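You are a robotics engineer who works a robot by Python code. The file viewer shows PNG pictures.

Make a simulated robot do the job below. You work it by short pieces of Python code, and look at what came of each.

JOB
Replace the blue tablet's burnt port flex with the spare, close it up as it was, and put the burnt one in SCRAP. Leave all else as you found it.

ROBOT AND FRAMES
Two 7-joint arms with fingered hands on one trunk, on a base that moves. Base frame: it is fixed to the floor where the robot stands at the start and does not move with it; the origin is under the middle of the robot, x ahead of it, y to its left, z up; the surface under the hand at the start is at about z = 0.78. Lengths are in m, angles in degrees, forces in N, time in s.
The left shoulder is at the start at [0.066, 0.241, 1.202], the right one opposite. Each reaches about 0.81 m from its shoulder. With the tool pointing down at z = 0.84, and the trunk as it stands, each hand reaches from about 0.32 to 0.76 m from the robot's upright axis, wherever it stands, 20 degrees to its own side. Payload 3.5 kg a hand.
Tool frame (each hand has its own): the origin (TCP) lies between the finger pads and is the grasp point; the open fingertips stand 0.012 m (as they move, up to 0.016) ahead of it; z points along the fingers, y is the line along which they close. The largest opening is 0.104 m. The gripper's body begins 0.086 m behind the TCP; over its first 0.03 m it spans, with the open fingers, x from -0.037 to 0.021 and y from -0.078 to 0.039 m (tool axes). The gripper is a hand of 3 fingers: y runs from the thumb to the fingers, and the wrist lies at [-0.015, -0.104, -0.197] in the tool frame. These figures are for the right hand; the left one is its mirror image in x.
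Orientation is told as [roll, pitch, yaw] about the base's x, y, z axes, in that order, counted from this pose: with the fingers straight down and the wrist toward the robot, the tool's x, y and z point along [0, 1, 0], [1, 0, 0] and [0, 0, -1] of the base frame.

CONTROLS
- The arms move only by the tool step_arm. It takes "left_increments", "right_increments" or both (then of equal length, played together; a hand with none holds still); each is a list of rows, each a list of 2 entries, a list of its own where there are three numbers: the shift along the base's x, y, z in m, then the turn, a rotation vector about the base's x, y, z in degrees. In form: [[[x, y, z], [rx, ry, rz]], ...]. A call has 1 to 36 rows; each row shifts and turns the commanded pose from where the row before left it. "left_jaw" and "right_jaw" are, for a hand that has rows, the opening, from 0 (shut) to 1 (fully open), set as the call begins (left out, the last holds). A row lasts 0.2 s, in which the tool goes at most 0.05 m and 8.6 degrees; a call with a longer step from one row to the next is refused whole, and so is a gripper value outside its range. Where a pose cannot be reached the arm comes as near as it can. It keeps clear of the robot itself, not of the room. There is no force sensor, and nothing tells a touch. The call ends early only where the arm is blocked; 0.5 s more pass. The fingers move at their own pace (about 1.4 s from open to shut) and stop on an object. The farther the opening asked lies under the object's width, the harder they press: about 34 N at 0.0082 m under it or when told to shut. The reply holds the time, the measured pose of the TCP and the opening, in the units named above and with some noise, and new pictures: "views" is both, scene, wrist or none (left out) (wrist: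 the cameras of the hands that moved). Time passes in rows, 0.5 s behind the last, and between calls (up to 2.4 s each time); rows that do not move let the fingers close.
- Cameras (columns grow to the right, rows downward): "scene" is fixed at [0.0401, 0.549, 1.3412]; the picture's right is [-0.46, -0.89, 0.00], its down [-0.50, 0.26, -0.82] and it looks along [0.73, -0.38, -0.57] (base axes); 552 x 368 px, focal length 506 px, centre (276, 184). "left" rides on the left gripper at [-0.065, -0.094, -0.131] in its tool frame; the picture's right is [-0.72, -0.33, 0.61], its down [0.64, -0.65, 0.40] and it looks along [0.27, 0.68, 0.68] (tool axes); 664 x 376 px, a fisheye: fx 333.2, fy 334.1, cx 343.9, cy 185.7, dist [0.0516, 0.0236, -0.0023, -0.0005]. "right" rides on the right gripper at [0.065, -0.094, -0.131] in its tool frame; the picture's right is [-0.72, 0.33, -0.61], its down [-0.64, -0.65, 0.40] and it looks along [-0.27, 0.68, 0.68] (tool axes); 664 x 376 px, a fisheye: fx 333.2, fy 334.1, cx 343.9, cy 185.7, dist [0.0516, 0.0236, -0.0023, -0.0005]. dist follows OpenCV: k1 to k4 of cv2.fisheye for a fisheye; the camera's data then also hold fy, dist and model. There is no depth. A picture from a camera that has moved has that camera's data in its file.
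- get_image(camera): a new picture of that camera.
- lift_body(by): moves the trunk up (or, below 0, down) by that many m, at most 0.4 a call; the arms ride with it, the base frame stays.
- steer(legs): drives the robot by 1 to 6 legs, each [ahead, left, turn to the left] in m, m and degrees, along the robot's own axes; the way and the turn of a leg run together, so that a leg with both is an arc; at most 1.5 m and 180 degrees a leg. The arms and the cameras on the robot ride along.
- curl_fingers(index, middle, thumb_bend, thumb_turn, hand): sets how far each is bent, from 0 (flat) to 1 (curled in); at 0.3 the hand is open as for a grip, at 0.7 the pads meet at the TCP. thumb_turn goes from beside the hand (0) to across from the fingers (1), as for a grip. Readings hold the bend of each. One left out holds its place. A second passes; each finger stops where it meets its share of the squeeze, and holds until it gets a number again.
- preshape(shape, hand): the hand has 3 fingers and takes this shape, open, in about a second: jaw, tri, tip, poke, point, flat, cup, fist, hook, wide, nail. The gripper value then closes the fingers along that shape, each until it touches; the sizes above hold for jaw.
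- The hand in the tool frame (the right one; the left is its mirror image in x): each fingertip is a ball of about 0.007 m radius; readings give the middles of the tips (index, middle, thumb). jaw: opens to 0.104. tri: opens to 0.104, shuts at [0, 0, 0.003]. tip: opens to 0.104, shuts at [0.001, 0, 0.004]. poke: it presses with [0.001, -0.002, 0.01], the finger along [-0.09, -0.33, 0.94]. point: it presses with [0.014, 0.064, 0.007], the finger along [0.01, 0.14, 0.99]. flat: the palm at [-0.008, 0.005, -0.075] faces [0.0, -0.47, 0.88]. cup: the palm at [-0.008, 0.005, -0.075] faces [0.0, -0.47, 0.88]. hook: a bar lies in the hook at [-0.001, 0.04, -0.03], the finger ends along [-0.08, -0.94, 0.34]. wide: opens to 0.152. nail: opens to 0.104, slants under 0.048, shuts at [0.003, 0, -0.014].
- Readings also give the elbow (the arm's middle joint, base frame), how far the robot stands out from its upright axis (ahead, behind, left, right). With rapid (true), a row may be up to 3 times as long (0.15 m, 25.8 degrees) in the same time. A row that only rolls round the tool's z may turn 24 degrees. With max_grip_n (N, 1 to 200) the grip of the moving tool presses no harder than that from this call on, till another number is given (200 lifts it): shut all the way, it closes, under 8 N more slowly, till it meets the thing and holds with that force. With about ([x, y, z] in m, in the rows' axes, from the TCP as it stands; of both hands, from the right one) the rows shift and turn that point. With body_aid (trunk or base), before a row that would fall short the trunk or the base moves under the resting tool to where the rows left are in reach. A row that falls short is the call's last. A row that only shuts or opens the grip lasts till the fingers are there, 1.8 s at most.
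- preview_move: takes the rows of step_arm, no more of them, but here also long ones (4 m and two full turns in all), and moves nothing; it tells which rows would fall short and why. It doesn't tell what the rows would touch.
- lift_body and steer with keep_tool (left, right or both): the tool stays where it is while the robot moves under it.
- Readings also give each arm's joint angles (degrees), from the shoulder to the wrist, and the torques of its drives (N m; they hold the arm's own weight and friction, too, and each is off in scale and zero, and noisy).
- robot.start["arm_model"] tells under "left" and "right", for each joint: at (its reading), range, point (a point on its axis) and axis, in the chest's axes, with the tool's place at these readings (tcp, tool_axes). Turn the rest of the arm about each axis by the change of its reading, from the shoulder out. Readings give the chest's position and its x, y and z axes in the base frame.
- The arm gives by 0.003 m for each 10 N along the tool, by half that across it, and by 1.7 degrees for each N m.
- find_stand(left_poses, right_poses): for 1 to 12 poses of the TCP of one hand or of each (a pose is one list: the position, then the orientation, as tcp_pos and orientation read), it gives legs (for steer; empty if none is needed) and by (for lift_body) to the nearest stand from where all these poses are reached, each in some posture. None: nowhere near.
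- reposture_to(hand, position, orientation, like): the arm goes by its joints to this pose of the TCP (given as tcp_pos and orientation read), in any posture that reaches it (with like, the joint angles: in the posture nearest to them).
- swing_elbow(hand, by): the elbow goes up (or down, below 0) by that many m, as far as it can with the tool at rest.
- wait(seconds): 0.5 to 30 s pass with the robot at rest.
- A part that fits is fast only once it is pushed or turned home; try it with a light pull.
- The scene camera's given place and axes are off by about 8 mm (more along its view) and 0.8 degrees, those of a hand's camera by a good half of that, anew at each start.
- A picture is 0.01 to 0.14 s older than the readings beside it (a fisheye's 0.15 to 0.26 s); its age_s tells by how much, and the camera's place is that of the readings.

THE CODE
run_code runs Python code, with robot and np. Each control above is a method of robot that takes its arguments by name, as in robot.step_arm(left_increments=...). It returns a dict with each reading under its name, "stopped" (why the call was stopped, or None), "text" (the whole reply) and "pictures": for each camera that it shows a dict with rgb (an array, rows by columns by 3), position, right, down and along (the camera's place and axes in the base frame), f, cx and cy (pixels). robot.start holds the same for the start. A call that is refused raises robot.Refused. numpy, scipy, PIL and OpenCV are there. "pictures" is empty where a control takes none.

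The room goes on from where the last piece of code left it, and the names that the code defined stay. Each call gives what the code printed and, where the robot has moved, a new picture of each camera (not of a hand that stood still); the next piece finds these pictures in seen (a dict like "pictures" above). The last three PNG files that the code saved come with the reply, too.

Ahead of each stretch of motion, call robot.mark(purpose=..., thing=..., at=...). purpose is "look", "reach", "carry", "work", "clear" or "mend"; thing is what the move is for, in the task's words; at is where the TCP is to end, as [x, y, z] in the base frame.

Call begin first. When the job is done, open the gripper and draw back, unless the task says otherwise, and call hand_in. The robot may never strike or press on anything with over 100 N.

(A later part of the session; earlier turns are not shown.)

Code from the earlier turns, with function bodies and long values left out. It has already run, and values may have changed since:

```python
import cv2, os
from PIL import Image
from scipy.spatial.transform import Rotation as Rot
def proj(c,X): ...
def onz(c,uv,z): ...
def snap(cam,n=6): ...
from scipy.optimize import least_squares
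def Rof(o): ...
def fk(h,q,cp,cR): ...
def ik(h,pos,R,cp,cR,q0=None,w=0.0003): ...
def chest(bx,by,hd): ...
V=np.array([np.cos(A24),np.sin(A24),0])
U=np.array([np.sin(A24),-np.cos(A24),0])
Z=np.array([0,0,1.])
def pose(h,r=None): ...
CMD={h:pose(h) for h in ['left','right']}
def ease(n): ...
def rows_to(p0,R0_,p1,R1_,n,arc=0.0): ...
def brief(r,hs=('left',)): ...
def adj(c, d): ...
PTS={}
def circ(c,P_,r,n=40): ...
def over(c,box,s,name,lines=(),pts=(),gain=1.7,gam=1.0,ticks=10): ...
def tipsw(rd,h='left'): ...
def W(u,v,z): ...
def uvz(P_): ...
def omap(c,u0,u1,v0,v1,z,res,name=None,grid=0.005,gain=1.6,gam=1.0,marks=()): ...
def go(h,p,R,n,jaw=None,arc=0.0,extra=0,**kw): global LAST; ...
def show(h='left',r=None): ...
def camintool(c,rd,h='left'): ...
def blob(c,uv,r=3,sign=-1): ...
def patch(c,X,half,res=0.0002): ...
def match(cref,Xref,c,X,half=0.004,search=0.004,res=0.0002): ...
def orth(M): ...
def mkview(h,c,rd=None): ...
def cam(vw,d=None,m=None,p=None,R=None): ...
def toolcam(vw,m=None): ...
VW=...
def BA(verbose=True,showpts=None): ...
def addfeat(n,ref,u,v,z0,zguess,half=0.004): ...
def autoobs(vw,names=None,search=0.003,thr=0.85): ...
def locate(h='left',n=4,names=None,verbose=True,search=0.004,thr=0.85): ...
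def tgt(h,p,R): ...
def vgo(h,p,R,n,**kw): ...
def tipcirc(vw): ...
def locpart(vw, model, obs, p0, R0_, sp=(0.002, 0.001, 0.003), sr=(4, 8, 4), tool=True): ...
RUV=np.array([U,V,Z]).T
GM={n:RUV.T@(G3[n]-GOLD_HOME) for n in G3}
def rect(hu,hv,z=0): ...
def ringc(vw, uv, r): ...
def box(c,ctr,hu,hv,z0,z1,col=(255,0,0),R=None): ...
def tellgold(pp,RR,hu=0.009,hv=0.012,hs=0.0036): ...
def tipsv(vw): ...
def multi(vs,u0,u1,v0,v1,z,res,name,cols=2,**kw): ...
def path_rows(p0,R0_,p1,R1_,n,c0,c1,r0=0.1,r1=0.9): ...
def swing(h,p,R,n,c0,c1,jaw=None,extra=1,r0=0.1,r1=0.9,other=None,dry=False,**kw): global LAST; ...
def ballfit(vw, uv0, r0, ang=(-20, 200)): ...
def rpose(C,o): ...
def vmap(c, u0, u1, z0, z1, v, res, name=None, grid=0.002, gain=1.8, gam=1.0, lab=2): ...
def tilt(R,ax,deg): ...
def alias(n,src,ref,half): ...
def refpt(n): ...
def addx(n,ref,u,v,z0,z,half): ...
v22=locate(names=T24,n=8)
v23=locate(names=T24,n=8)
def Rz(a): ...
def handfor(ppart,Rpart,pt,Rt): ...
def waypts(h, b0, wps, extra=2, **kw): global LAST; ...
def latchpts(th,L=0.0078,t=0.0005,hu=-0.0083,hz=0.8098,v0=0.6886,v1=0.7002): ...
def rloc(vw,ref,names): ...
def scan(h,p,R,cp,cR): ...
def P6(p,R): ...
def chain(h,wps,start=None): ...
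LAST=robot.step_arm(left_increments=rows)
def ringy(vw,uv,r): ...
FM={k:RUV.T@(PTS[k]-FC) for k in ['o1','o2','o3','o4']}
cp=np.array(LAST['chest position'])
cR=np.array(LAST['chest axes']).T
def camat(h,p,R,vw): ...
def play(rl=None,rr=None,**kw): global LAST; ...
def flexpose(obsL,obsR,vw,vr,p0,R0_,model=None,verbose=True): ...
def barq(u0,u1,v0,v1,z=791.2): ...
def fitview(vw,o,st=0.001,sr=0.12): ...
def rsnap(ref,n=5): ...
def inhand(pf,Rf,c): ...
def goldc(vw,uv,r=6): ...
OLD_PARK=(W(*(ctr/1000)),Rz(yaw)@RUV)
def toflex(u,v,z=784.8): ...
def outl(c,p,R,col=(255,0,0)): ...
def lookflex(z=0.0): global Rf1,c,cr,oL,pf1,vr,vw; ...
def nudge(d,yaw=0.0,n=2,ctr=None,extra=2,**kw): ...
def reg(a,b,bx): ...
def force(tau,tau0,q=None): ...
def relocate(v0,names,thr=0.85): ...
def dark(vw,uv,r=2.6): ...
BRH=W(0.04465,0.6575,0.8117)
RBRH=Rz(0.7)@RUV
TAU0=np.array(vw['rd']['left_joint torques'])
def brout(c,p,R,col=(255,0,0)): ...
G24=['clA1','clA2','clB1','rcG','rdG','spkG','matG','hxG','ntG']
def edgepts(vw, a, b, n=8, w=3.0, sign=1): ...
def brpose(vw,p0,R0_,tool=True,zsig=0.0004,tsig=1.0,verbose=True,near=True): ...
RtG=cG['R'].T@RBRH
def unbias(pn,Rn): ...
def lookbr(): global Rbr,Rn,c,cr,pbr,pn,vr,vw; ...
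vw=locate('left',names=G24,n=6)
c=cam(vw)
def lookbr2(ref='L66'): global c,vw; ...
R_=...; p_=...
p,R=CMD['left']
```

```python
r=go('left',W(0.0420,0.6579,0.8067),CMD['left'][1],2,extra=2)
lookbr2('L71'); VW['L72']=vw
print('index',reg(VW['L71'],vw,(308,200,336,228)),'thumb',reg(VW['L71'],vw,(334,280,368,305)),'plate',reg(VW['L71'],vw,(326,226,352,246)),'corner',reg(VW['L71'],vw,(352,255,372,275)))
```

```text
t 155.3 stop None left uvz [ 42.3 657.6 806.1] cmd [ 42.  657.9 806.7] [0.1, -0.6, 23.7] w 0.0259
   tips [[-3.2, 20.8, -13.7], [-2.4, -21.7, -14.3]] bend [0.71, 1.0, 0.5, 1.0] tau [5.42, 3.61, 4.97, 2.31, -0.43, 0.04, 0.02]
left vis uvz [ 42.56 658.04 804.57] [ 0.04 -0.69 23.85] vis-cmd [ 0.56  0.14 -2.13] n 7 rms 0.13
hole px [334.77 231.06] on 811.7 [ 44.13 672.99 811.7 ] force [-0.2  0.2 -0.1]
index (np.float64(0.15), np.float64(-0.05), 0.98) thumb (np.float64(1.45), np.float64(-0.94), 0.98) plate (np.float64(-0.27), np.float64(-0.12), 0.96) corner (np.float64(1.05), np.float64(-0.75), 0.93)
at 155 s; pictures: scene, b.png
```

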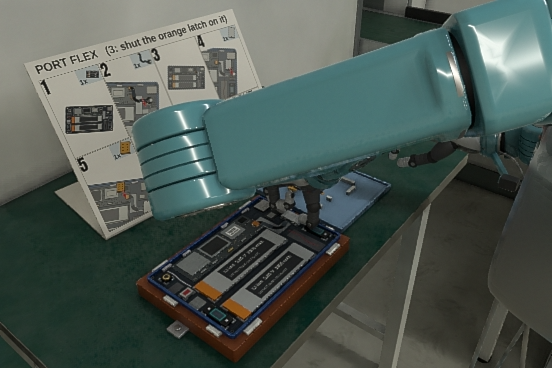

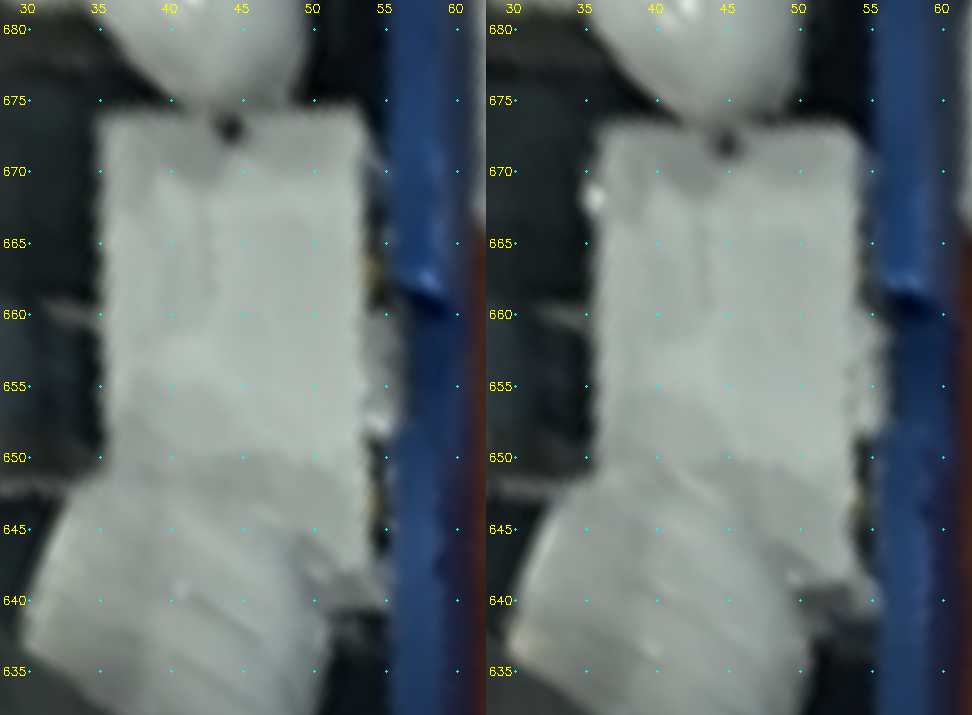

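```python
print({k:(np.array(v_)*1000).round(1).tolist() for k,v_ in GM.items()})
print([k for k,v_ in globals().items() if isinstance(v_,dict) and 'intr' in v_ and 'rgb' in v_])
for k in ('L3','L4','L6','L7','L16','L17','L19','L21','L24','L28','L33','L34','L35','L36'):
    rd=VW[k]['rd']; cc=cam(VW[k])
    if rd is not None: print(k,rd['time'],(uvz(cc['p'])*1000).round(1),rd['left_gripper_width'],rd['left_joint torques'])
A=[omap(cam(VW[k]),-0.026,0.010,0.675,0.715,0.8110,0.00011,None,gain=1.6) for k in ('L3','L4','L6')]
Image.fromarray(np.hstack(A)).save('a.png')
A=[omap(cam(VW[k]),0.027,0.063,0.632,0.682,0.8117,0.00011,None,gain=1.6) for k in ('L16','L17','L19')]
Image.fromarray(np.hstack(A)).save('b.png')
```

```text
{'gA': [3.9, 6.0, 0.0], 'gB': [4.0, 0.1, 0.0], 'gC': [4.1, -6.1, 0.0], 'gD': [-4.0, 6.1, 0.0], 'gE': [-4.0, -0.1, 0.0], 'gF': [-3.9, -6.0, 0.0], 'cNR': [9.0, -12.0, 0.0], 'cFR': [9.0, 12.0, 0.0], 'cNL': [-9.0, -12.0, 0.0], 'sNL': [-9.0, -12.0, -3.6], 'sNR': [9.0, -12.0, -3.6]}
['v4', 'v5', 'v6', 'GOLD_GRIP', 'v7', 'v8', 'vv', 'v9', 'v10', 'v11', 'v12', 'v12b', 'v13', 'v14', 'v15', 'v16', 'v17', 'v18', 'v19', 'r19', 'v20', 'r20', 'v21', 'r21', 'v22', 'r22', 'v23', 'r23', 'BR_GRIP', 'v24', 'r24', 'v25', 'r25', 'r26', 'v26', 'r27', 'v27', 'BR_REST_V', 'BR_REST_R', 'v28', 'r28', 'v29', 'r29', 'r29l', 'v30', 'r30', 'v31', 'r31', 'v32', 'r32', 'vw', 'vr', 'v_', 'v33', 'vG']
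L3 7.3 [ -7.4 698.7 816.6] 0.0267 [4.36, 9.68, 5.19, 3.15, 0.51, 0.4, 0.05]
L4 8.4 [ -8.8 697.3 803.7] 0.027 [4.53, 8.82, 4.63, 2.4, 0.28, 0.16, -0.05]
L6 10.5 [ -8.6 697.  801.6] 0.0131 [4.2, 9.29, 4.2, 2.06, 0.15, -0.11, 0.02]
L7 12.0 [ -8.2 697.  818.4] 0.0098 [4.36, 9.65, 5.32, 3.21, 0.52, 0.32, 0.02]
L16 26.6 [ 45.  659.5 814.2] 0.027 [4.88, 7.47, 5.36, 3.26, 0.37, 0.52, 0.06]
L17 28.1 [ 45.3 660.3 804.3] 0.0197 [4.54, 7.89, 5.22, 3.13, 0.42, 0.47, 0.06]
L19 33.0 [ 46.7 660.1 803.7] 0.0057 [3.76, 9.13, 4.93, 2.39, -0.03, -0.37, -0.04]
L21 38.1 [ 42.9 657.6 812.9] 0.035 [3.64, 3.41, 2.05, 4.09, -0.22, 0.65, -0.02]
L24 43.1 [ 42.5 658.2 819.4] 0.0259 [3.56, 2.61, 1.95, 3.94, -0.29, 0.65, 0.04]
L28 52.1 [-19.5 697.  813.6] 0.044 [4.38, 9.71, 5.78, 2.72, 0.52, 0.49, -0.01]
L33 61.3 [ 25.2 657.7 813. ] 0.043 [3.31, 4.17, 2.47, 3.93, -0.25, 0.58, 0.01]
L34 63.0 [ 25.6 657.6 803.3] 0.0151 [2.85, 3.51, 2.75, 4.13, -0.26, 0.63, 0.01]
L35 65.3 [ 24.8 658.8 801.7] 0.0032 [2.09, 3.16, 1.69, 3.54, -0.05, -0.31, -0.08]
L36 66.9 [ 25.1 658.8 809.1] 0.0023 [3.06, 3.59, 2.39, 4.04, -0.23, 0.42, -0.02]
at 155 s; pictures: a.png, b.png
```

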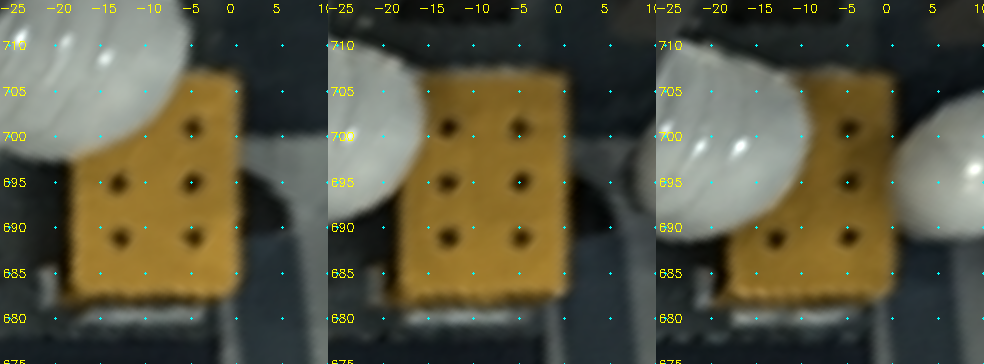

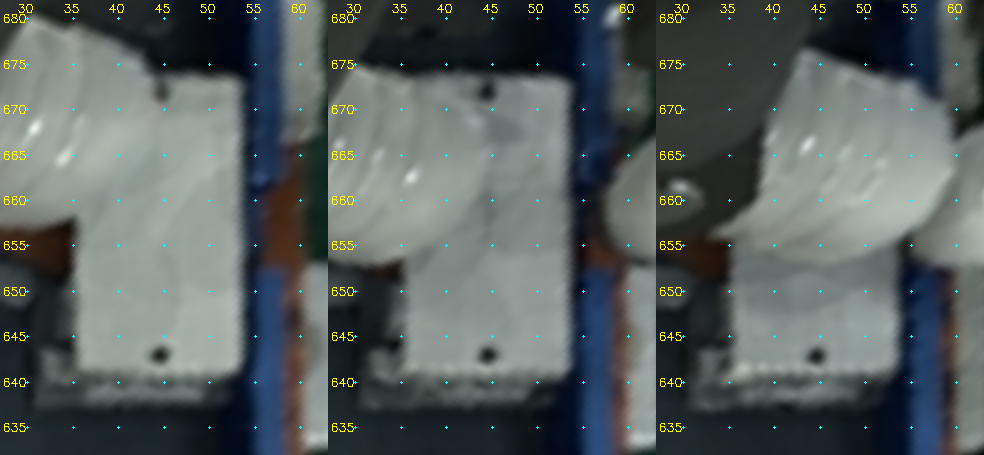

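```python
def meas(v0,name):
    v_=dict(v0)
    for it in range(2):
        o=autoobs(v_,G24,search=0.003 if it==0 else 0.0015,thr=0.85); ns=list(o)
        X=np.array([PTS[k] for k in ns]); uv=np.array([o[k] for k in ns])
        f=lambda d: np.r_[((proj(cam(v_,d),X)-uv)/0.2).ravel(),d/np.r_[[np.radians(0.12)]*3,[0.001]*3]]
        s=least_squares(f,v_.get('d',np.zeros(6)),x_scale=0.001,loss='soft_l1',f_scale=1.5); v_['d']=s.x
    cc=cam(v_)
    def e(a,b,z,n,ax): 
        A,B=proj(cc,W(a[0]/1e3,a[1]/1e3,z))[0],proj(cc,W(b[0]/1e3,b[1]/1e3,z))[0]
        return np.mean([uvz(onz(cc,q,z))[ax] for q in edgepts(v_,A,B,n=n,w=2.2)])*1000
    rimF=e((59.0,664),(59.0,668),0.8104,4,0); rimN=e((59.3,640),(59.3,650),0.8104,8,0)
    lF=e((35.6,661.5),(35.6,665),0.8117,4,0); rF=e((53.7,668),(53.7,671),0.8117,4,0); rN=e((54.0,643),(54.0,645),0.8117,3,0); fe=e((49,673.6),(52,673.6),0.8117,4,1); fl=e((37.5,673.6),(39.5,673.6),0.8117,3,1)
    print('%-5s'%name,(uvz(cc['p'])*1000).round(1),len(ns),'rim far %.2f near %.2f | left %.2f  right far %.2f near %.2f | far edge l %.2f r %.2f'%(rimF,rimN,lF,rF,rN,fl,fe),'w',v_['rd']['left_gripper_width'])
for nm,v_ in [('v21',VW['L21']),('v22',v22),('v23',v23)]+[(k,VW[k]) for k in('L61','L62','L63','L64','L65','L66','L67','L68','L69','L70','L71','L72')]: meas(v_,nm)
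```

```text
v21   [ 43.1 658.  812.7] 7 rim far 59.24 near 58.43 | left 35.41  right far 53.56 near 53.88 | far edge l 673.62 r 673.63 w 0.035
v22   [ 42.6 658.4 803. ] 7 rim far 58.82 near 58.42 | left 35.40  right far 53.63 near 53.78 | far edge l 673.52 r 673.71 w 0.0348
v23   [ 42.8 658.4 803.1] 8 rim far 59.34 near 58.40 | left 35.53  right far 53.88 near 53.88 | far edge l 673.48 r 673.54 w 0.0261
L61   [ 44.3 658.4 803.8] 7 rim far 59.24 near 59.22 | left 35.33  right far 53.74 near 54.26 | far edge l 674.55 r 674.43 w 0.0263
L62   [ 44.4 657.9 802.2] 7 rim far 59.38 near 59.16 | left 36.08  right far 54.35 near 54.52 | far edge l 673.38 r 673.41 w 0.0271
L63   [ 43.6 657.4 804.1] 7 rim far 59.46 near 58.66 | left 34.82  right far 53.01 near 53.38 | far edge l 673.66 r 674.04 w 0.0261
L64   [ 43.2 657.8 803.1] 7 rim far 59.26 near 58.70 | left 35.74  right far 53.98 near 53.99 | far edge l 673.29 r 673.29 w 0.0365
L65   [ 44.4 658.5 803.4] 7 rim far 59.31 near 58.76 | left 35.92  right far 54.46 near 54.25 | far edge l 672.70 r 672.89 w 0.0118
L66   [ 43.2 658.  803.7] 7 rim far 58.98 near 58.49 | left 35.73  right far 53.91 near 53.98 | far edge l 673.38 r 673.31 w 0.026
L67   [ 43.  657.8 805. ] 7 rim far 59.43 near 58.52 | left 34.99  right far 53.24 near 53.81 | far edge l 674.22 r 674.52 w 0.026
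L68   [ 43.4 658.2 804.2] 7 rim far 59.27 near 58.64 | left 35.98  right far 53.24 near 53.80 | far edge l 673.84 r 674.88 w 0.0261
L69   [ 42.5 657.9 804.1] 7 rim far 59.08 near 58.54 | left 35.42  right far 53.23 near 53.12 | far edge l 673.77 r 674.34 w 0.0261
L70   [ 42.8 657.9 802.9] 7 rim far 59.04 near 58.60 | left 35.75  right far 54.15 near 53.77 | far edge l 673.37 r 673.27 w 0.0267
L71   [ 42.7 658.2 803.5] 7 rim far 58.82 near 58.58 | left 35.65  right far 53.95 near 53.72 | far edge l 673.49 r 673.26 w 0.0259
L72   [ 42.6 658.  804.6] 7 rim far 58.85 near 58.46 | left 35.10  right far 53.34 near 53.88 | far edge l 674.25 r 674.41 w 0.0259
at 155 s; pictures: none, as the robot has not moved
```

```python
p,R=CMD['left']
robot.mark(purpose='work',thing='port bracket',at=W(0.0424,0.658,0.8035).tolist())
R2=Rz(-0.7)@R
pE=W(0.0413,0.6580,0.8058)
rows=rows_to(p,R,p+Z*0.018,R,5)+rows_to(p+Z*0.018,R,pE,R2,8)+[[[0,0,0],[0,0,0]]]*2
r=play(rows)
lookbr2('L71'); VW['L73']=vw; meas(vw,'L73')
```

```text
t 158.4 stop None left uvz [ 42.  657.4 805.9] cmd [ 41.3 658.  805.8] [0.1, -0.7, 23.2] w 0.0259
   tips [[-3.2, 20.8, -13.7], [-2.4, -21.7, -14.3]] bend [0.71, 1.0, 0.5, 1.0] tau [5.32, 4.1, 4.76, 2.1, -0.3, -0.05, -0.01]
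left vis uvz [ 42.09 657.81 804.3 ] [-0.01 -0.69 23.37] vis-cmd [ 0.79 -0.19 -1.5 ] n 7 rms 0.09
hole px [334.76 231.17] on 811.7 [ 43.89 672.45 811.7 ] force [0.5 0.4 0.1]
L73   [ 42.1 657.8 804.3] 7 rim far 58.62 near 58.45 | left 34.87  right far 53.07 near 53.47 | far edge l 673.88 r 674.15 w 0.0259
at 158 s; pictures: scene, b.png
```

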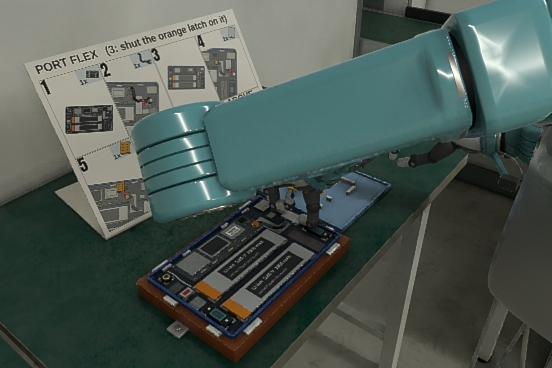

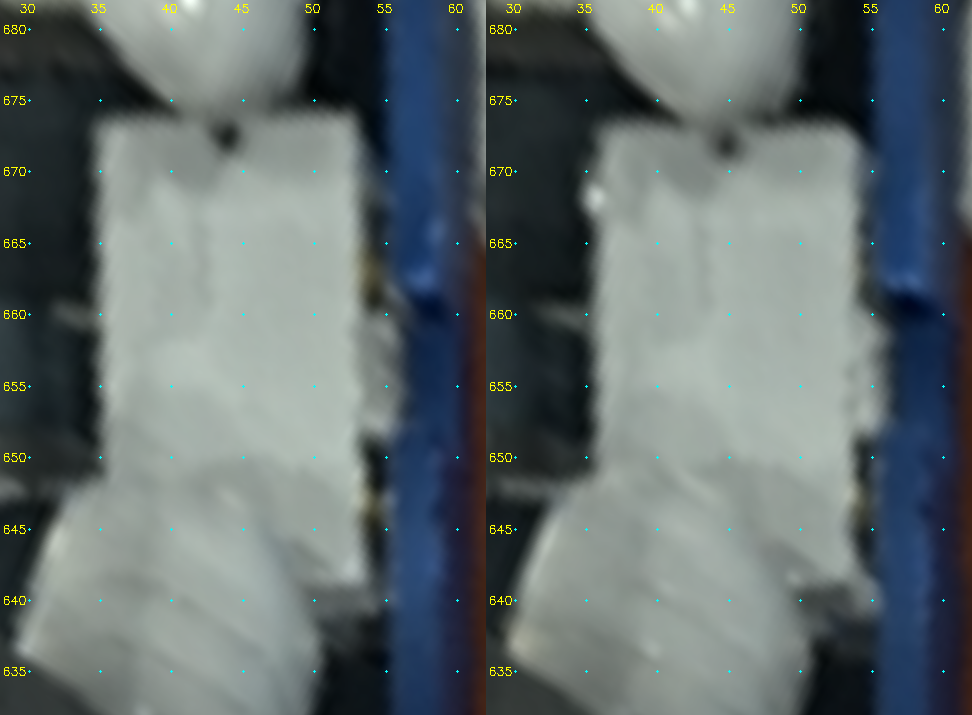

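```python
p,R=CMD['left']
r=go('left',p+W(-0.0003,-0.0003,-0.0105),R,7,extra=2)
lookbr2('L71'); VW['L74']=vw; meas(vw,'L74')
```

```text
t 160.3 stop None left uvz [ 41.5 657.2 802.1] cmd [ 41.  657.7 795.3] [0.0, -0.8, 23.3] w 0.0283
   tips [[-3.7, 20.9, -14.0], [-2.6, -22.0, -15.5]] bend [0.71, 1.0, 0.5, 1.0] tau [1.64, 3.28, 0.1, -0.01, 0.94, 0.82, -0.12]
left vis uvz [ 42.42 657.91 801.78] [-0.19 -0.92 23.39] vis-cmd [1.42 0.21 6.48] n 7 rms 0.17
hole px [333.   229.76] on 811.7 [ 44.79 671.98 811.7 ] force [-1.6 -1.5 17.2]
L74   [ 42.4 657.9 801.8] 7 rim far 59.34 near 58.59 | left 35.75  right far 53.96 near 54.09 | far edge l 673.43 r 673.26 w 0.0283
at 160 s; pictures: scene, b.png
```

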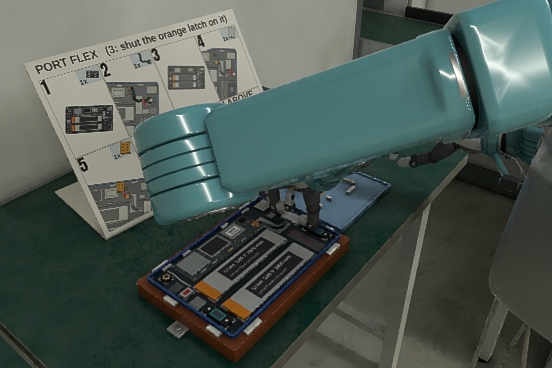

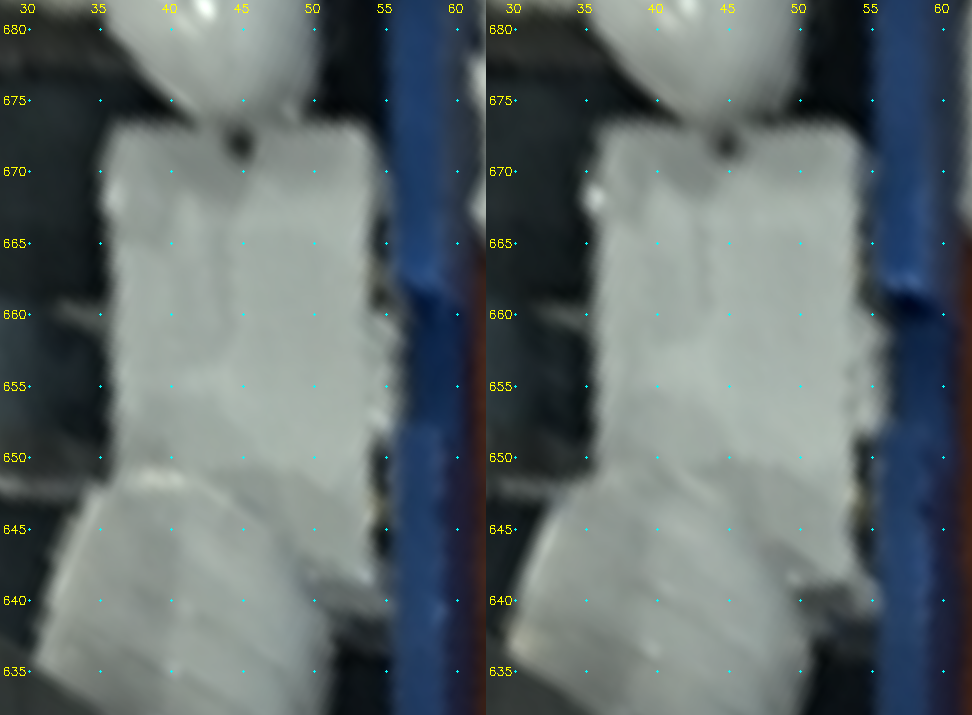

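```python
p,R=CMD['left']
robot.mark(purpose='clear',thing='port bracket',at=W(0.0424,0.658,0.8035).tolist())
r=go('left',W(0.0414,0.6579,0.8030),R,4)
r=go('left',W(0.0415,0.6581,0.8046),R,2,jaw=0.335,extra=1)
lookbr2('L71'); VW['L75']=vw; meas(vw,'L75')
def reloc(v0,names):
    v_=dict(v0)
    for it in range(2):
        o=autoobs(v_,names,search=0.003 if it==0 else 0.0015,thr=0.85); ns=list(o)
        X=np.array([PTS[k] for k in ns]); uv=np.array([o[k] for k in ns])
        f=lambda d: np.r_[((proj(cam(v_,d),X)-uv)/0.2).ravel(),d/np.r_[[np.radians(0.12)]*3,[0.001]*3]]
        v_['d']=least_squares(f,v_.get('d',np.zeros(6)),x_scale=0.001,loss='soft_l1',f_scale=1.5).x
    return v_
v22n=reloc(v22,G24)
for nm,(u,v,z,hf) in dict(holeN=(44.8,643,811.7,2),cornerFR=(53,672.5,811.7,2.5),cornerFL=(36.5,672.5,811.7,2.5),notchU=(57.5,662,810.4,2.5),clipN=(63,669,805,4),ribbon=(12,657,807.8,4),padc=(2,651,807.3,3),padin=(18,662,807.3,3)).items():
    X=W(u/1e3,v/1e3,z/1e3); out=[]
    for k in ('L64','L75'):
        cc=cam(VW[k]); uv,s=match(cam(v22n),X,cc,X,hf/1e3,0.0015,0.0001)
        out.append(None if uv is None else ((uvz(onz(cc,uv,X[2])-X)*1000)[:2].round(2).tolist(),round(float(s),2)))
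    print(nm,out)
A=[omap(cam(v_),0.020,0.066,0.630,0.684,0.8117,0.00009,None,gain=1.8) for v_ in (vw,v22n)]
Image.fromarray(np.hstack(A)).save('b.png')
```

```text
t 161.4 stop None left uvz [ 41.8 657.3 803.3] cmd [ 41.4 657.9 803. ] [0.1, -0.7, 23.3] w 0.0275
   tips [[-4.1, 19.6, -13.5], [-3.2, -22.2, -15.5]] bend [0.71, 1.0, 0.5, 1.0] tau [4.25, 3.43, 3.87, 1.57, -0.07, 0.08, 0.02]
t 162.8 stop None left uvz [ 41.8 657.7 803.7] cmd [ 41.5 658.1 804.6] [0.1, -0.6, 23.3] w 0.0356
   tips [[-2.5, 24.1, -14.1], [-3.5, -25.9, -14.2]] bend [0.7, 1.0, 0.46, 1.0] tau [5.11, 4.44, 4.48, 2.24, -0.12, -0.19, -0.03]
left vis uvz [ 42.3  658.12 802.53] [ 0.02 -0.61 23.36] vis-cmd [ 0.8   0.02 -2.07] n 7 rms 0.19
hole px [334.   230.95] on 811.7 [ 44.64 671.7  811.7 ] force [ 1.4  1.3 -0.4]
L75   [ 42.3 658.1 802.5] 7 rim far 59.12 near 58.62 | left 35.54  right far 53.67 near 53.98 | far edge l 673.31 r 673.33 w 0.0356
holeN [([-0.06, -0.79], 0.74), ([0.24, 0.02], 0.68)]
cornerFR [([0.16, -0.43], 0.99), ([-0.01, -0.27], 0.98)]
cornerFL [([0.21, -0.29], 0.99), ([0.16, -0.21], 1.0)]
notchU [([0.59, -0.32], 0.92), ([1.05, -0.08], 0.9)]
clipN [([0.03, 0.34], 0.98), ([0.06, -0.0], 0.96)]
ribbon [([1.2, -0.86], 0.97), ([1.37, -0.92], 0.97)]
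padc [None, ([0.58, 0.29], 0.87)]
padin [([1.23, -0.6], 0.9), ([0.96, -0.53], 0.89)]
at 163 s; pictures: scene, left, b.png
```

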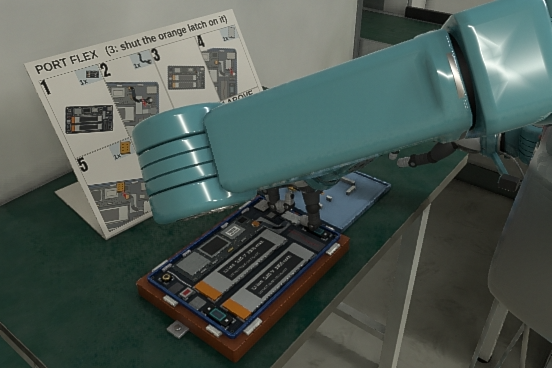

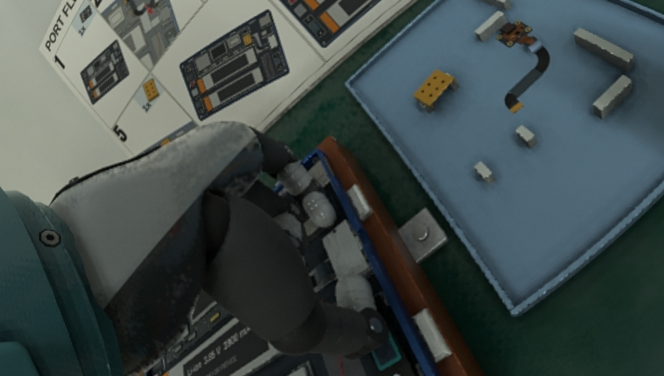

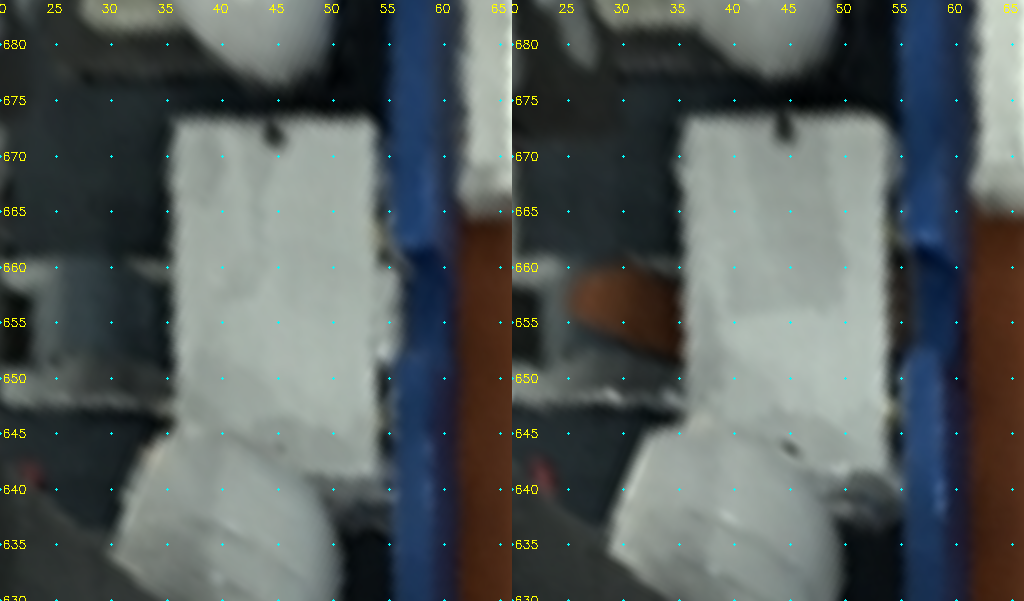

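```python
vs=[('v22',v22n),('L75',VW['L75']),('L60',VW['L60']),('L33',VW['L33']),('L58',VW['L58']),('L54',VW['L54'])]
A=[]
for nm,v_ in vs:
    a=omap(cam(v_),-0.004,0.030,0.644,0.690,0.8075,0.0001,None,gain=2.2); cv2.putText(a,nm,(260,450),0,0.6,(255,0,255),2); A.append(a)
Image.fromarray(np.vstack([np.hstack(A[:3]),np.hstack(A[3:])])).save('a.png')
```

```text
at 163 s; pictures: a.png
```

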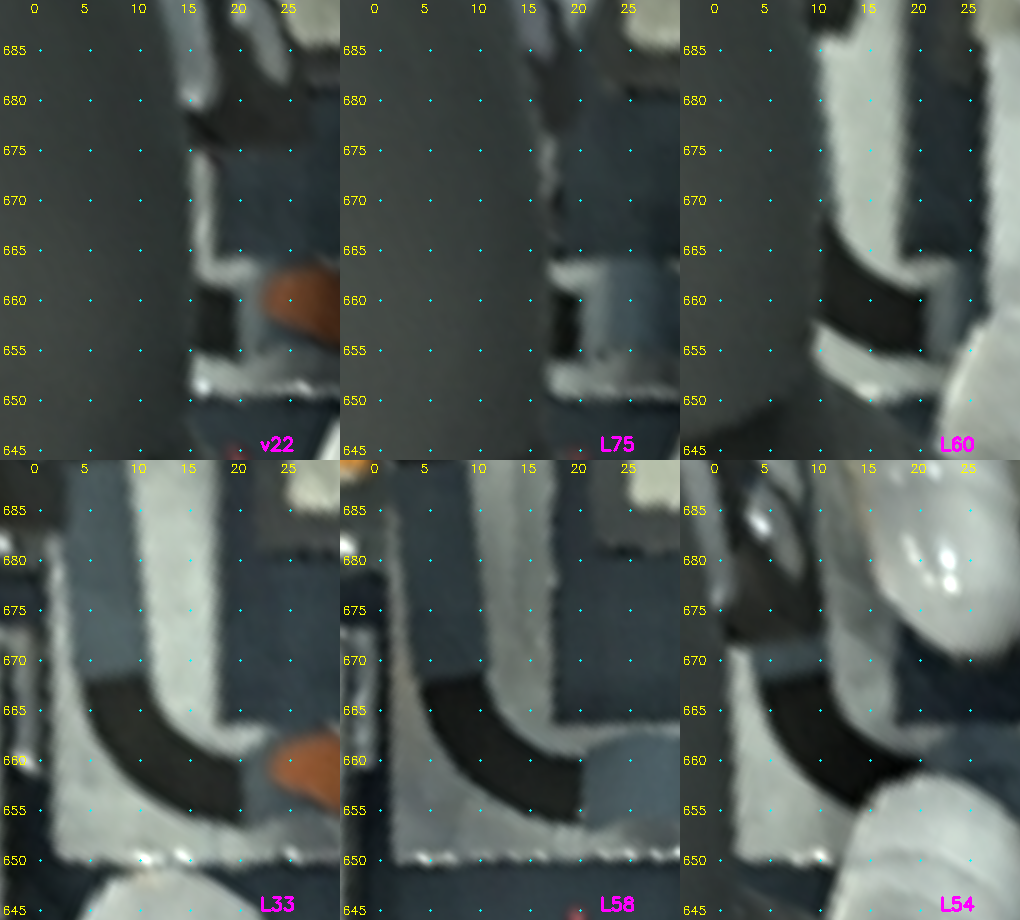

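```python
hs=np.array([PTS[k] for k in ['hA','hB','hC','hD','hE','hF']]); gc=hs.mean(0)
ax=(PTS['hC']-PTS['hA'])+(PTS['hF']-PTS['hD']); gyaw=np.degrees(np.arctan2(ax@V,ax@U)); print((uvz(gc)*1000).round(2),gyaw)
Rg_=Rof([0.0,0.0,114+gyaw])
pGm=gc-Rg_@np.array([-0.002,-0.0005,-0.0083]); print((uvz(pGm)*1000).round(1))
swing('left',pGm+Z*0.0095,Rg_,22,Z*0.06,Z*0.05,r0=0.1,r1=0.88,dry=True)
rows=path_rows(*CMD['left'],pGm+Z*0.0095,Rg_,22,Z*0.06,Z*0.05,0.1,0.88)+[[[0,0,-0.009],[0,0,0]]]
print(robot.preview_move(left_increments=rows)['text'])
print(scan('left',pGm,Rg_,cp,cR), LAST['left_joint angles'])
omap(cam(VW['L38']),0.115,0.165,0.700,0.745,0.7957,0.00006,'a.png',gain=1.4)
```

```text
[138.9  722.19 795.76] 8.678231562988802
[138.7 720.1 787.5]
left_increments [[42, 658, 808], [42, 658, 812], [43, 659, 817], [45, 660, 822], [48, 662, 828], [52, 665, 832], [58, 669, 836], [65, 673, 840], [72, 678, 842], [81, 683, 843], [90, 689, 842], [99, 695, 840], [108, 700, 837], [116, 705, 833], [122, 710, 829], [128, 713, 824], [132, 716, 818], [135, 718, 813], [137, 719, 808], [138, 720, 804], [139, 720, 800], [139, 720, 797], [139, 720, 797]]
max 0.010848516551889358 6.789653852130776
every row is in reach
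left fingertips at the last pose, as now bent (base frame): [[0.704, 0.188, 0.81], [0.708, 0.158, 0.855], [0.731, 0.146, 0.811]]
every row is in reach
left fingertips at the last pose, as now bent (base frame): [[0.704, 0.188, 0.801], [0.708, 0.158, 0.846], [0.731, 0.146, 0.802]]
margin 6 err 0.0000 q [  80.    9. -105.   49.   79. -101.  166.] elbow [0.55 0.22 1.1 ] [61.1, 59.4, -93.4, 124.9, 15.7, -79.9, 103.9]
at 163 s; pictures: scene, a.png
```

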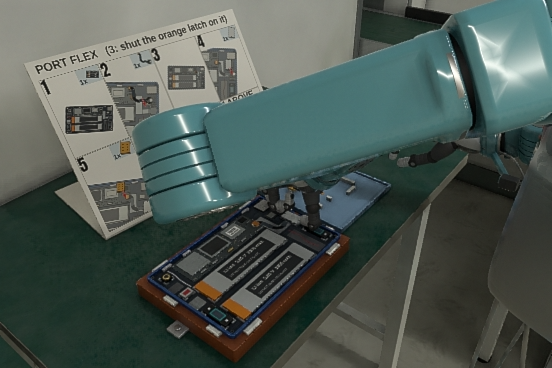

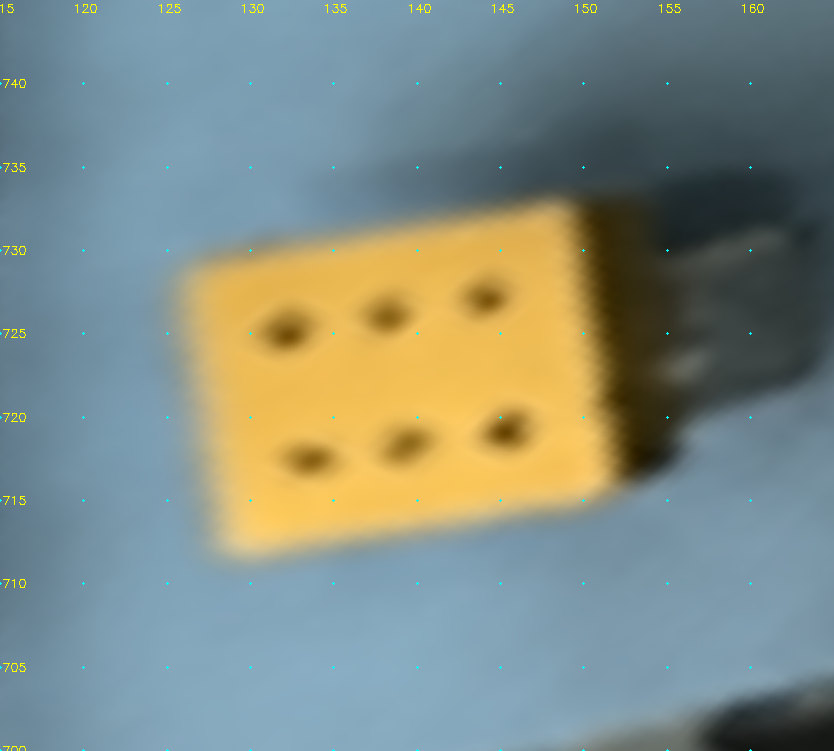

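```python
pHg=pGm+Z*0.0085-W(-0.0008,-0.0010,-0.002)
rows=path_rows(*CMD['left'],pHg,Rg_,22,Z*0.06,Z*0.05,0.1,0.88)+[[[0,0,0],[0,0,0]]]*2
robot.mark(purpose='reach',thing='connector cover',at=pGm.tolist())
r=play(rows[:3]); r=play(rows[3:],left_jaw=0.26)
print(LAST['left_joint angles'])
vw=mkview('left',snap('left',6),LAST); c=cam(vw); vr=rsnap('R39',6); cr=cam(vr)
over(c,(295,185,405,295),9,'b.png',gain=1.4,lines=tipcirc(vw),pts=[(proj(c,PTS[k])[0],(255,0,0)) for k in ['hA','hB','hC','hD','hE','hF']])
over(cr,(175,135,285,245),9,'c.png',gain=1.5);
```

```text
t 163.9 stop None left uvz [ 42.9 658.8 816.8] cmd [ 43.2 659.2 817.1] [0.0, -0.6, 26.2] w 0.0356
   tips [[-1.6, 24.4, -13.7], [-2.2, -24.8, -15.4]] bend [0.68, 0.94, 0.48, 1.0] tau [5.59, 3.48, 4.84, 1.9, -0.44, -0.15, 0.0]
t 168.3 stop None left uvz [140.4 721.2 796.4] cmd [139.5 721.1 798. ] [0.3, -0.2, 122.7] w 0.0265
   tips [[-2.2, 19.8, -13.8], [-1.5, -21.3, -14.4]] bend [0.71, 0.93, 0.5, 1.0] tau [9.74, 0.1, 3.57, 1.7, -0.14, -0.79, 0.04]
[70.0, 10.0, -79.3, 49.9, 54.6, -112.5, 161.7]
at 168 s; pictures: scene, left, b.png, c.png
```

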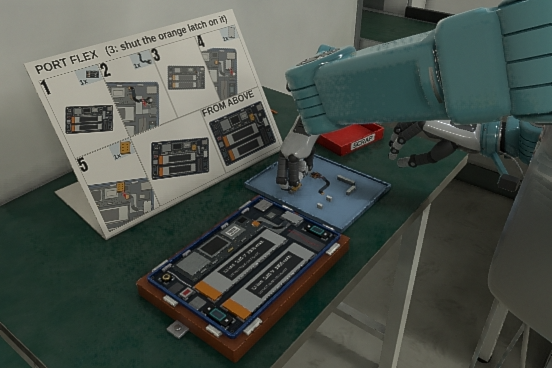

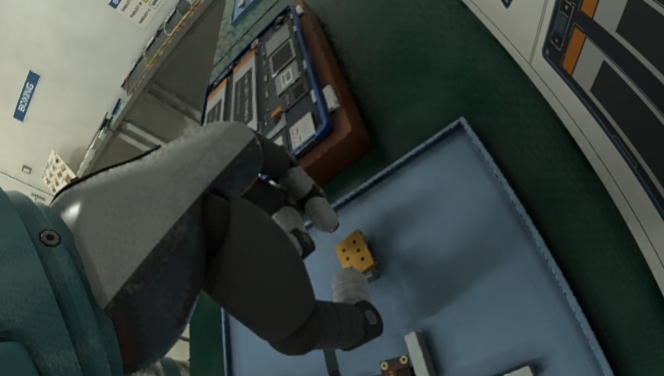

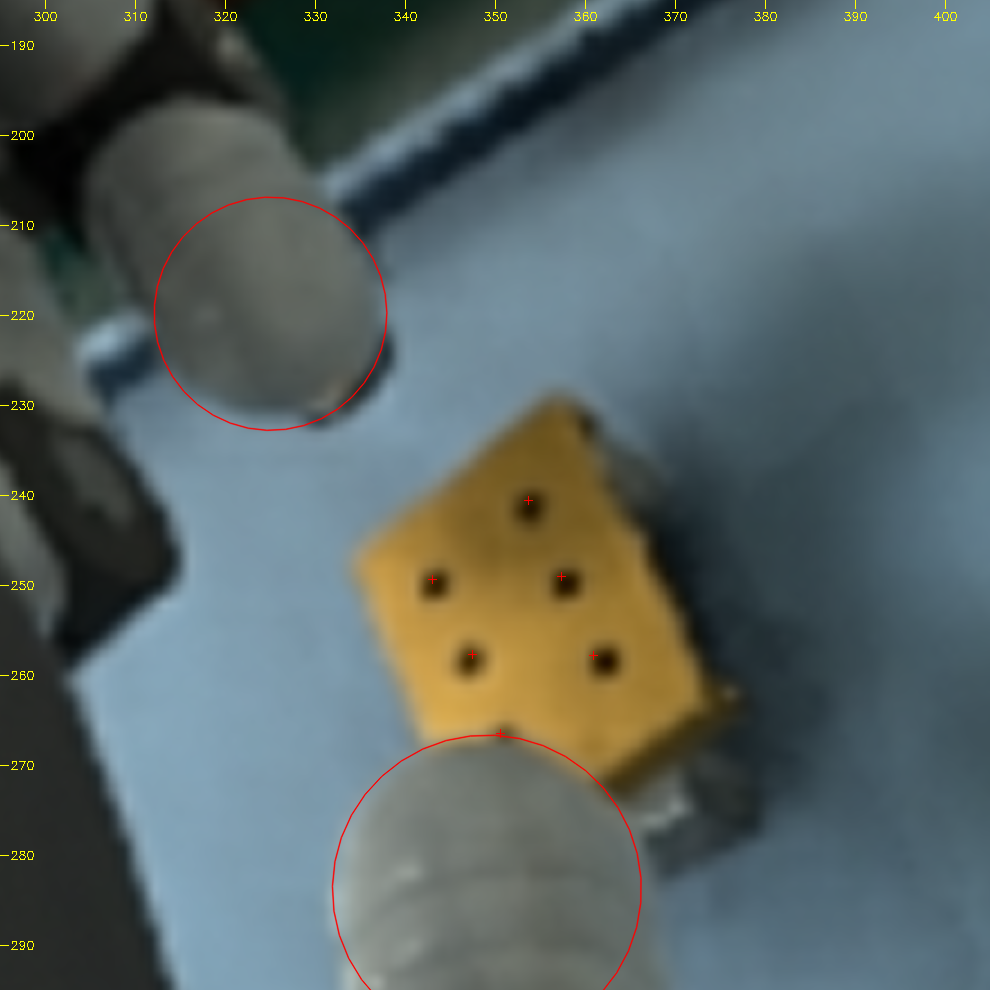

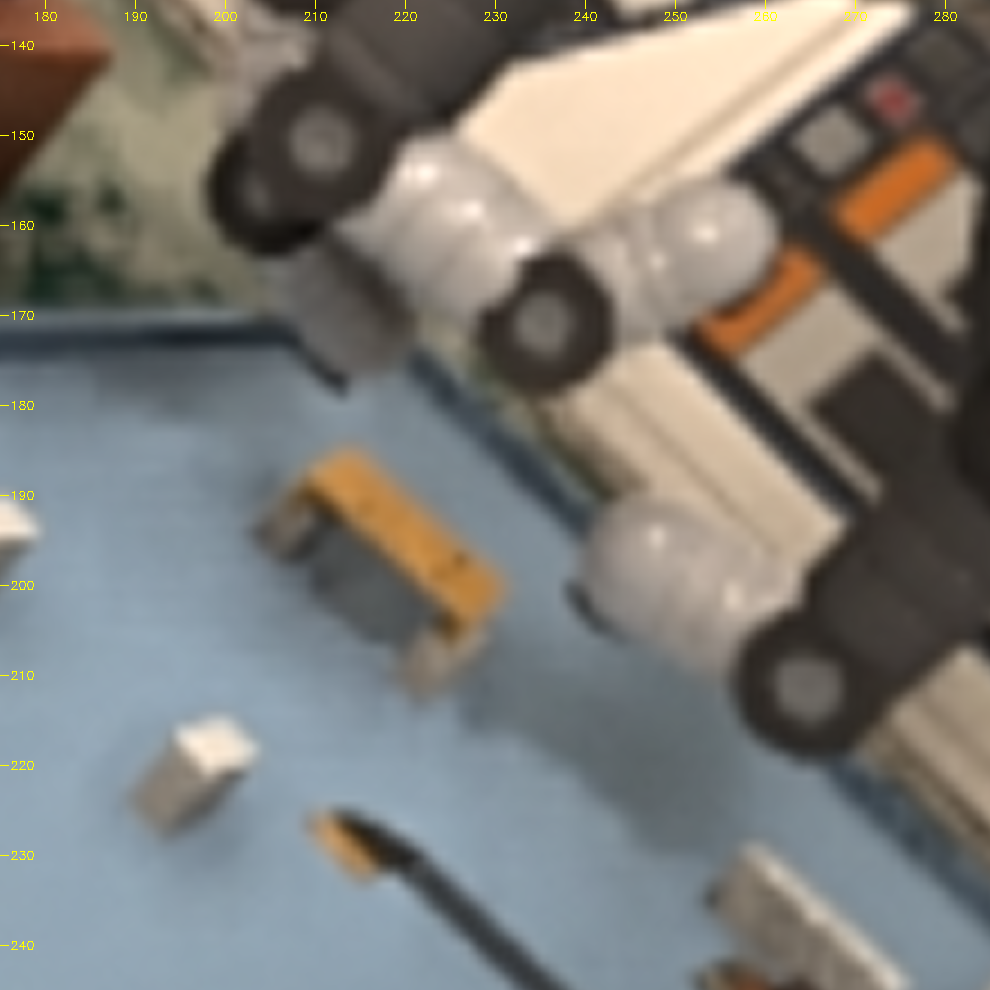

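```python
Rgm=Rz(90+gyaw)@RUV
for a,b in zip('ABCDEF','ABCDEF'): PTS['m'+a]=gc+Rgm@GM['g'+b]
o={'m'+k:dark(vw,q) for k,q in dict(A=(353.8,241.5),B=(358,250),C=(362.3,258.5),D=(343.3,250),E=(347.3,258.3)).items()}
for k in ('o1','o3'): PTS['p'+k]=OLD_PARK[0]+OLD_PARK[1]@FM[k]
o.update({'p'+k:ringy(vw,proj(c,PTS['p'+k])[0],5) for k in ('o1','o3')}); o.update(autoobs(vw,['matY']))
fitview(vw,o); c=cam(vw); VW['L76']=vw; print(tipsv(vw))
tp=[c['p']+c['R']@np.array(t) for t in vw['rd']['left_fingertips']]
over(cr,(175,135,285,245),9,'c.png',gain=1.5,lines=[(circ(cr,tp[0],0.007),(255,0,0)),(circ(cr,tp[2],0.008),(255,0,0)),(proj(cr,gc+rect(0.009,0.012)@Rgm.T),(0,255,0))]);
print('cover in tool',(c['R'].T@(gc-c['p'])*1000).round(2))
```

```text
left vis [140.12 719.99 796.13] [  0.51   0.16 122.44] vis-cmd [ 0.61 -1.15 -1.83] res [ 0.  -0.2  0.1 -0.5  0.2 -0.1  0.2 -0.5  0.1 -0.2  0.   0.6 -0.4  0.7 -0.6  1.9]
[array([120.2, 719.4, 809.9]), array([145.6, 712.1, 843.6]), array([160.9, 724.7, 810.6])]
cover in tool [-2.36  0.88  0.34]
at 168 s; pictures: c.png
```

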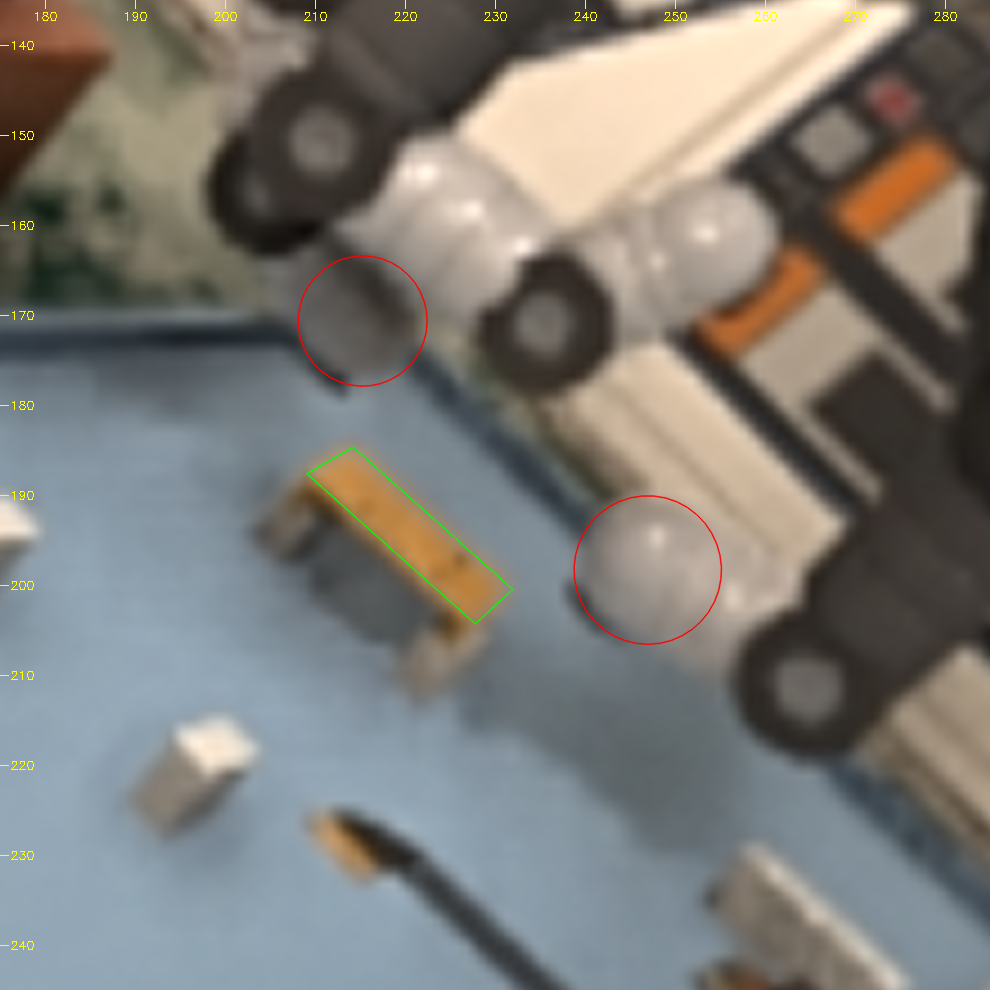

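```python
Rv=Rof([0.2,0,122.7])
pT=gc-Rv@np.array([-0.0023,-0.0007,-0.0083])
robot.mark(purpose='reach',thing='connector cover',at=pT.tolist())
r=vgo('left',pT,Rv,4,extra=2)
vw=mkview('left',snap('left',6),LAST); c=cam(vw); vr=rsnap('R39',6); cr=cam(vr)
def gdots(vw,p,R,keys='ABCDE',tool=False):
    cc=toolcam(vw) if tool else cam(vw); o={}
    for k in keys:
        q=proj(cc,p+R@GM['g'+k])[0]; q=dark(vw,q); q=dark(vw,q); o[k]=q
    return o
od=gdots(vw,gc,Rgm); o={'m'+k:q for k,q in od.items()}
o.update({'p'+k:ringy(vw,proj(c,PTS['p'+k])[0],5) for k in ('o3',)})
fitview(vw,o); c=cam(vw); VW['L77']=vw; print(tipsv(vw)); print('cover in tool',(c['R'].T@(gc-c['p'])*1000).round(2))
tp=[c['p']+c['R']@np.array(t) for t in vw['rd']['left_fingertips']]
over(c,(295,185,405,295),9,'b.png',gain=1.4,lines=tipcirc(vw),pts=[(q,(255,0,0)) for q in od.values()])
over(cr,(175,135,285,245),9,'c.png',gain=1.5,lines=[(circ(cr,tp[0],0.007),(255,0,0)),(circ(cr,tp[2],0.008),(255,0,0)),(proj(cr,gc+rect(0.009,0.012)@Rgm.T),(0,255,0))]);
```

```text
t 169.6 stop None left uvz [138.7 720.7 788.1] cmd [138.  720.9 789.3] [-0.2, -0.3, 123.2] w 0.0265
   tips [[-2.2, 19.8, -13.8], [-1.5, -21.3, -14.4]] bend [0.71, 0.93, 0.5, 1.0] tau [9.54, -0.2, 3.53, 1.44, -0.14, -0.72, 0.01]
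Traceback (most recent call last):
  File "code155", line 12, in <module>
    o.update({'p'+k:ringy(vw,proj(c,PTS['p'+k])[0],5) for k in ('o3',)})
                    ~~~~~^^^^^^^^^^^^^^^^^^^^^^^^^^^^
  File "code85", line 5, in ringy
    yy,xx=np.mgrid[int(v)-r-2:int(v)+r+3,int(u)-r-2:int(u)+r+3]; w=g[yy,xx]*np.clip(r+0.5-np.hypot(xx-u,yy-v),0,1); w=np.clip(w-0.2*w.max(),0,None)
                                                                   ~^^^^^^^
IndexError: index 376 is out of bounds for axis 0 with size 376
at 170 s; pictures: scene, left
```

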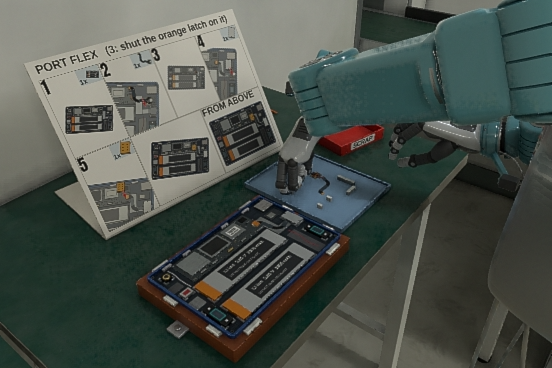

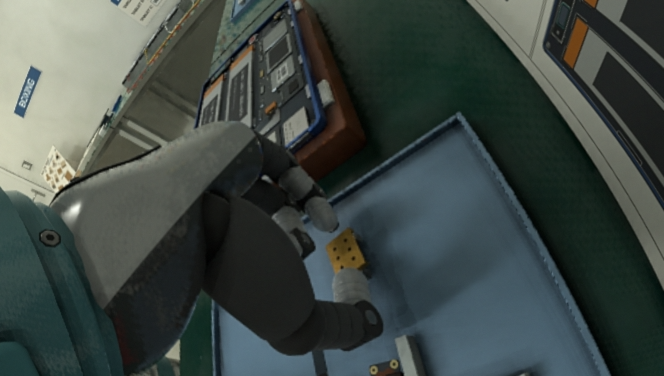

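```python
od=gdots(vw,gc,Rgm,'ABCDEF'); o={'m'+k:q for k,q in od.items()}
fitview(vw,o); c=cam(vw); VW['L77']=vw; print(tipsv(vw)); print('cover in tool',(c['R'].T@(gc-c['p'])*1000).round(2))
tp=[c['p']+c['R']@np.array(t) for t in vw['rd']['left_fingertips']]
over(c,(295,185,405,295),9,'b.png',gain=1.4,lines=tipcirc(vw),pts=[(q,(255,0,0)) for q in od.values()])
over(cr,(175,135,285,245),9,'c.png',gain=1.5,lines=[(circ(cr,tp[0],0.007),(255,0,0)),(circ(cr,tp[2],0.008),(255,0,0)),(proj(cr,gc+rect(0.009,0.012)@Rgm.T),(0,255,0))]);
```

```text
left vis [138.21 720.49 787.8 ] [ -0.23  -0.37 123.16] vis-cmd [ 0.25 -0.45 -1.51] res [ 0.   0.2 -0.1 -0.1  0.1  0.1 -0.  -0.3  0.   0.1  0.  -0.1]
[array([118.4, 719.5, 801.7]), array([144.3, 712.2, 835.1]), array([159.1, 725.3, 802.1])]
cover in tool [-1.61 -0.9  -7.97]
at 170 s; pictures: b.png, c.png
```

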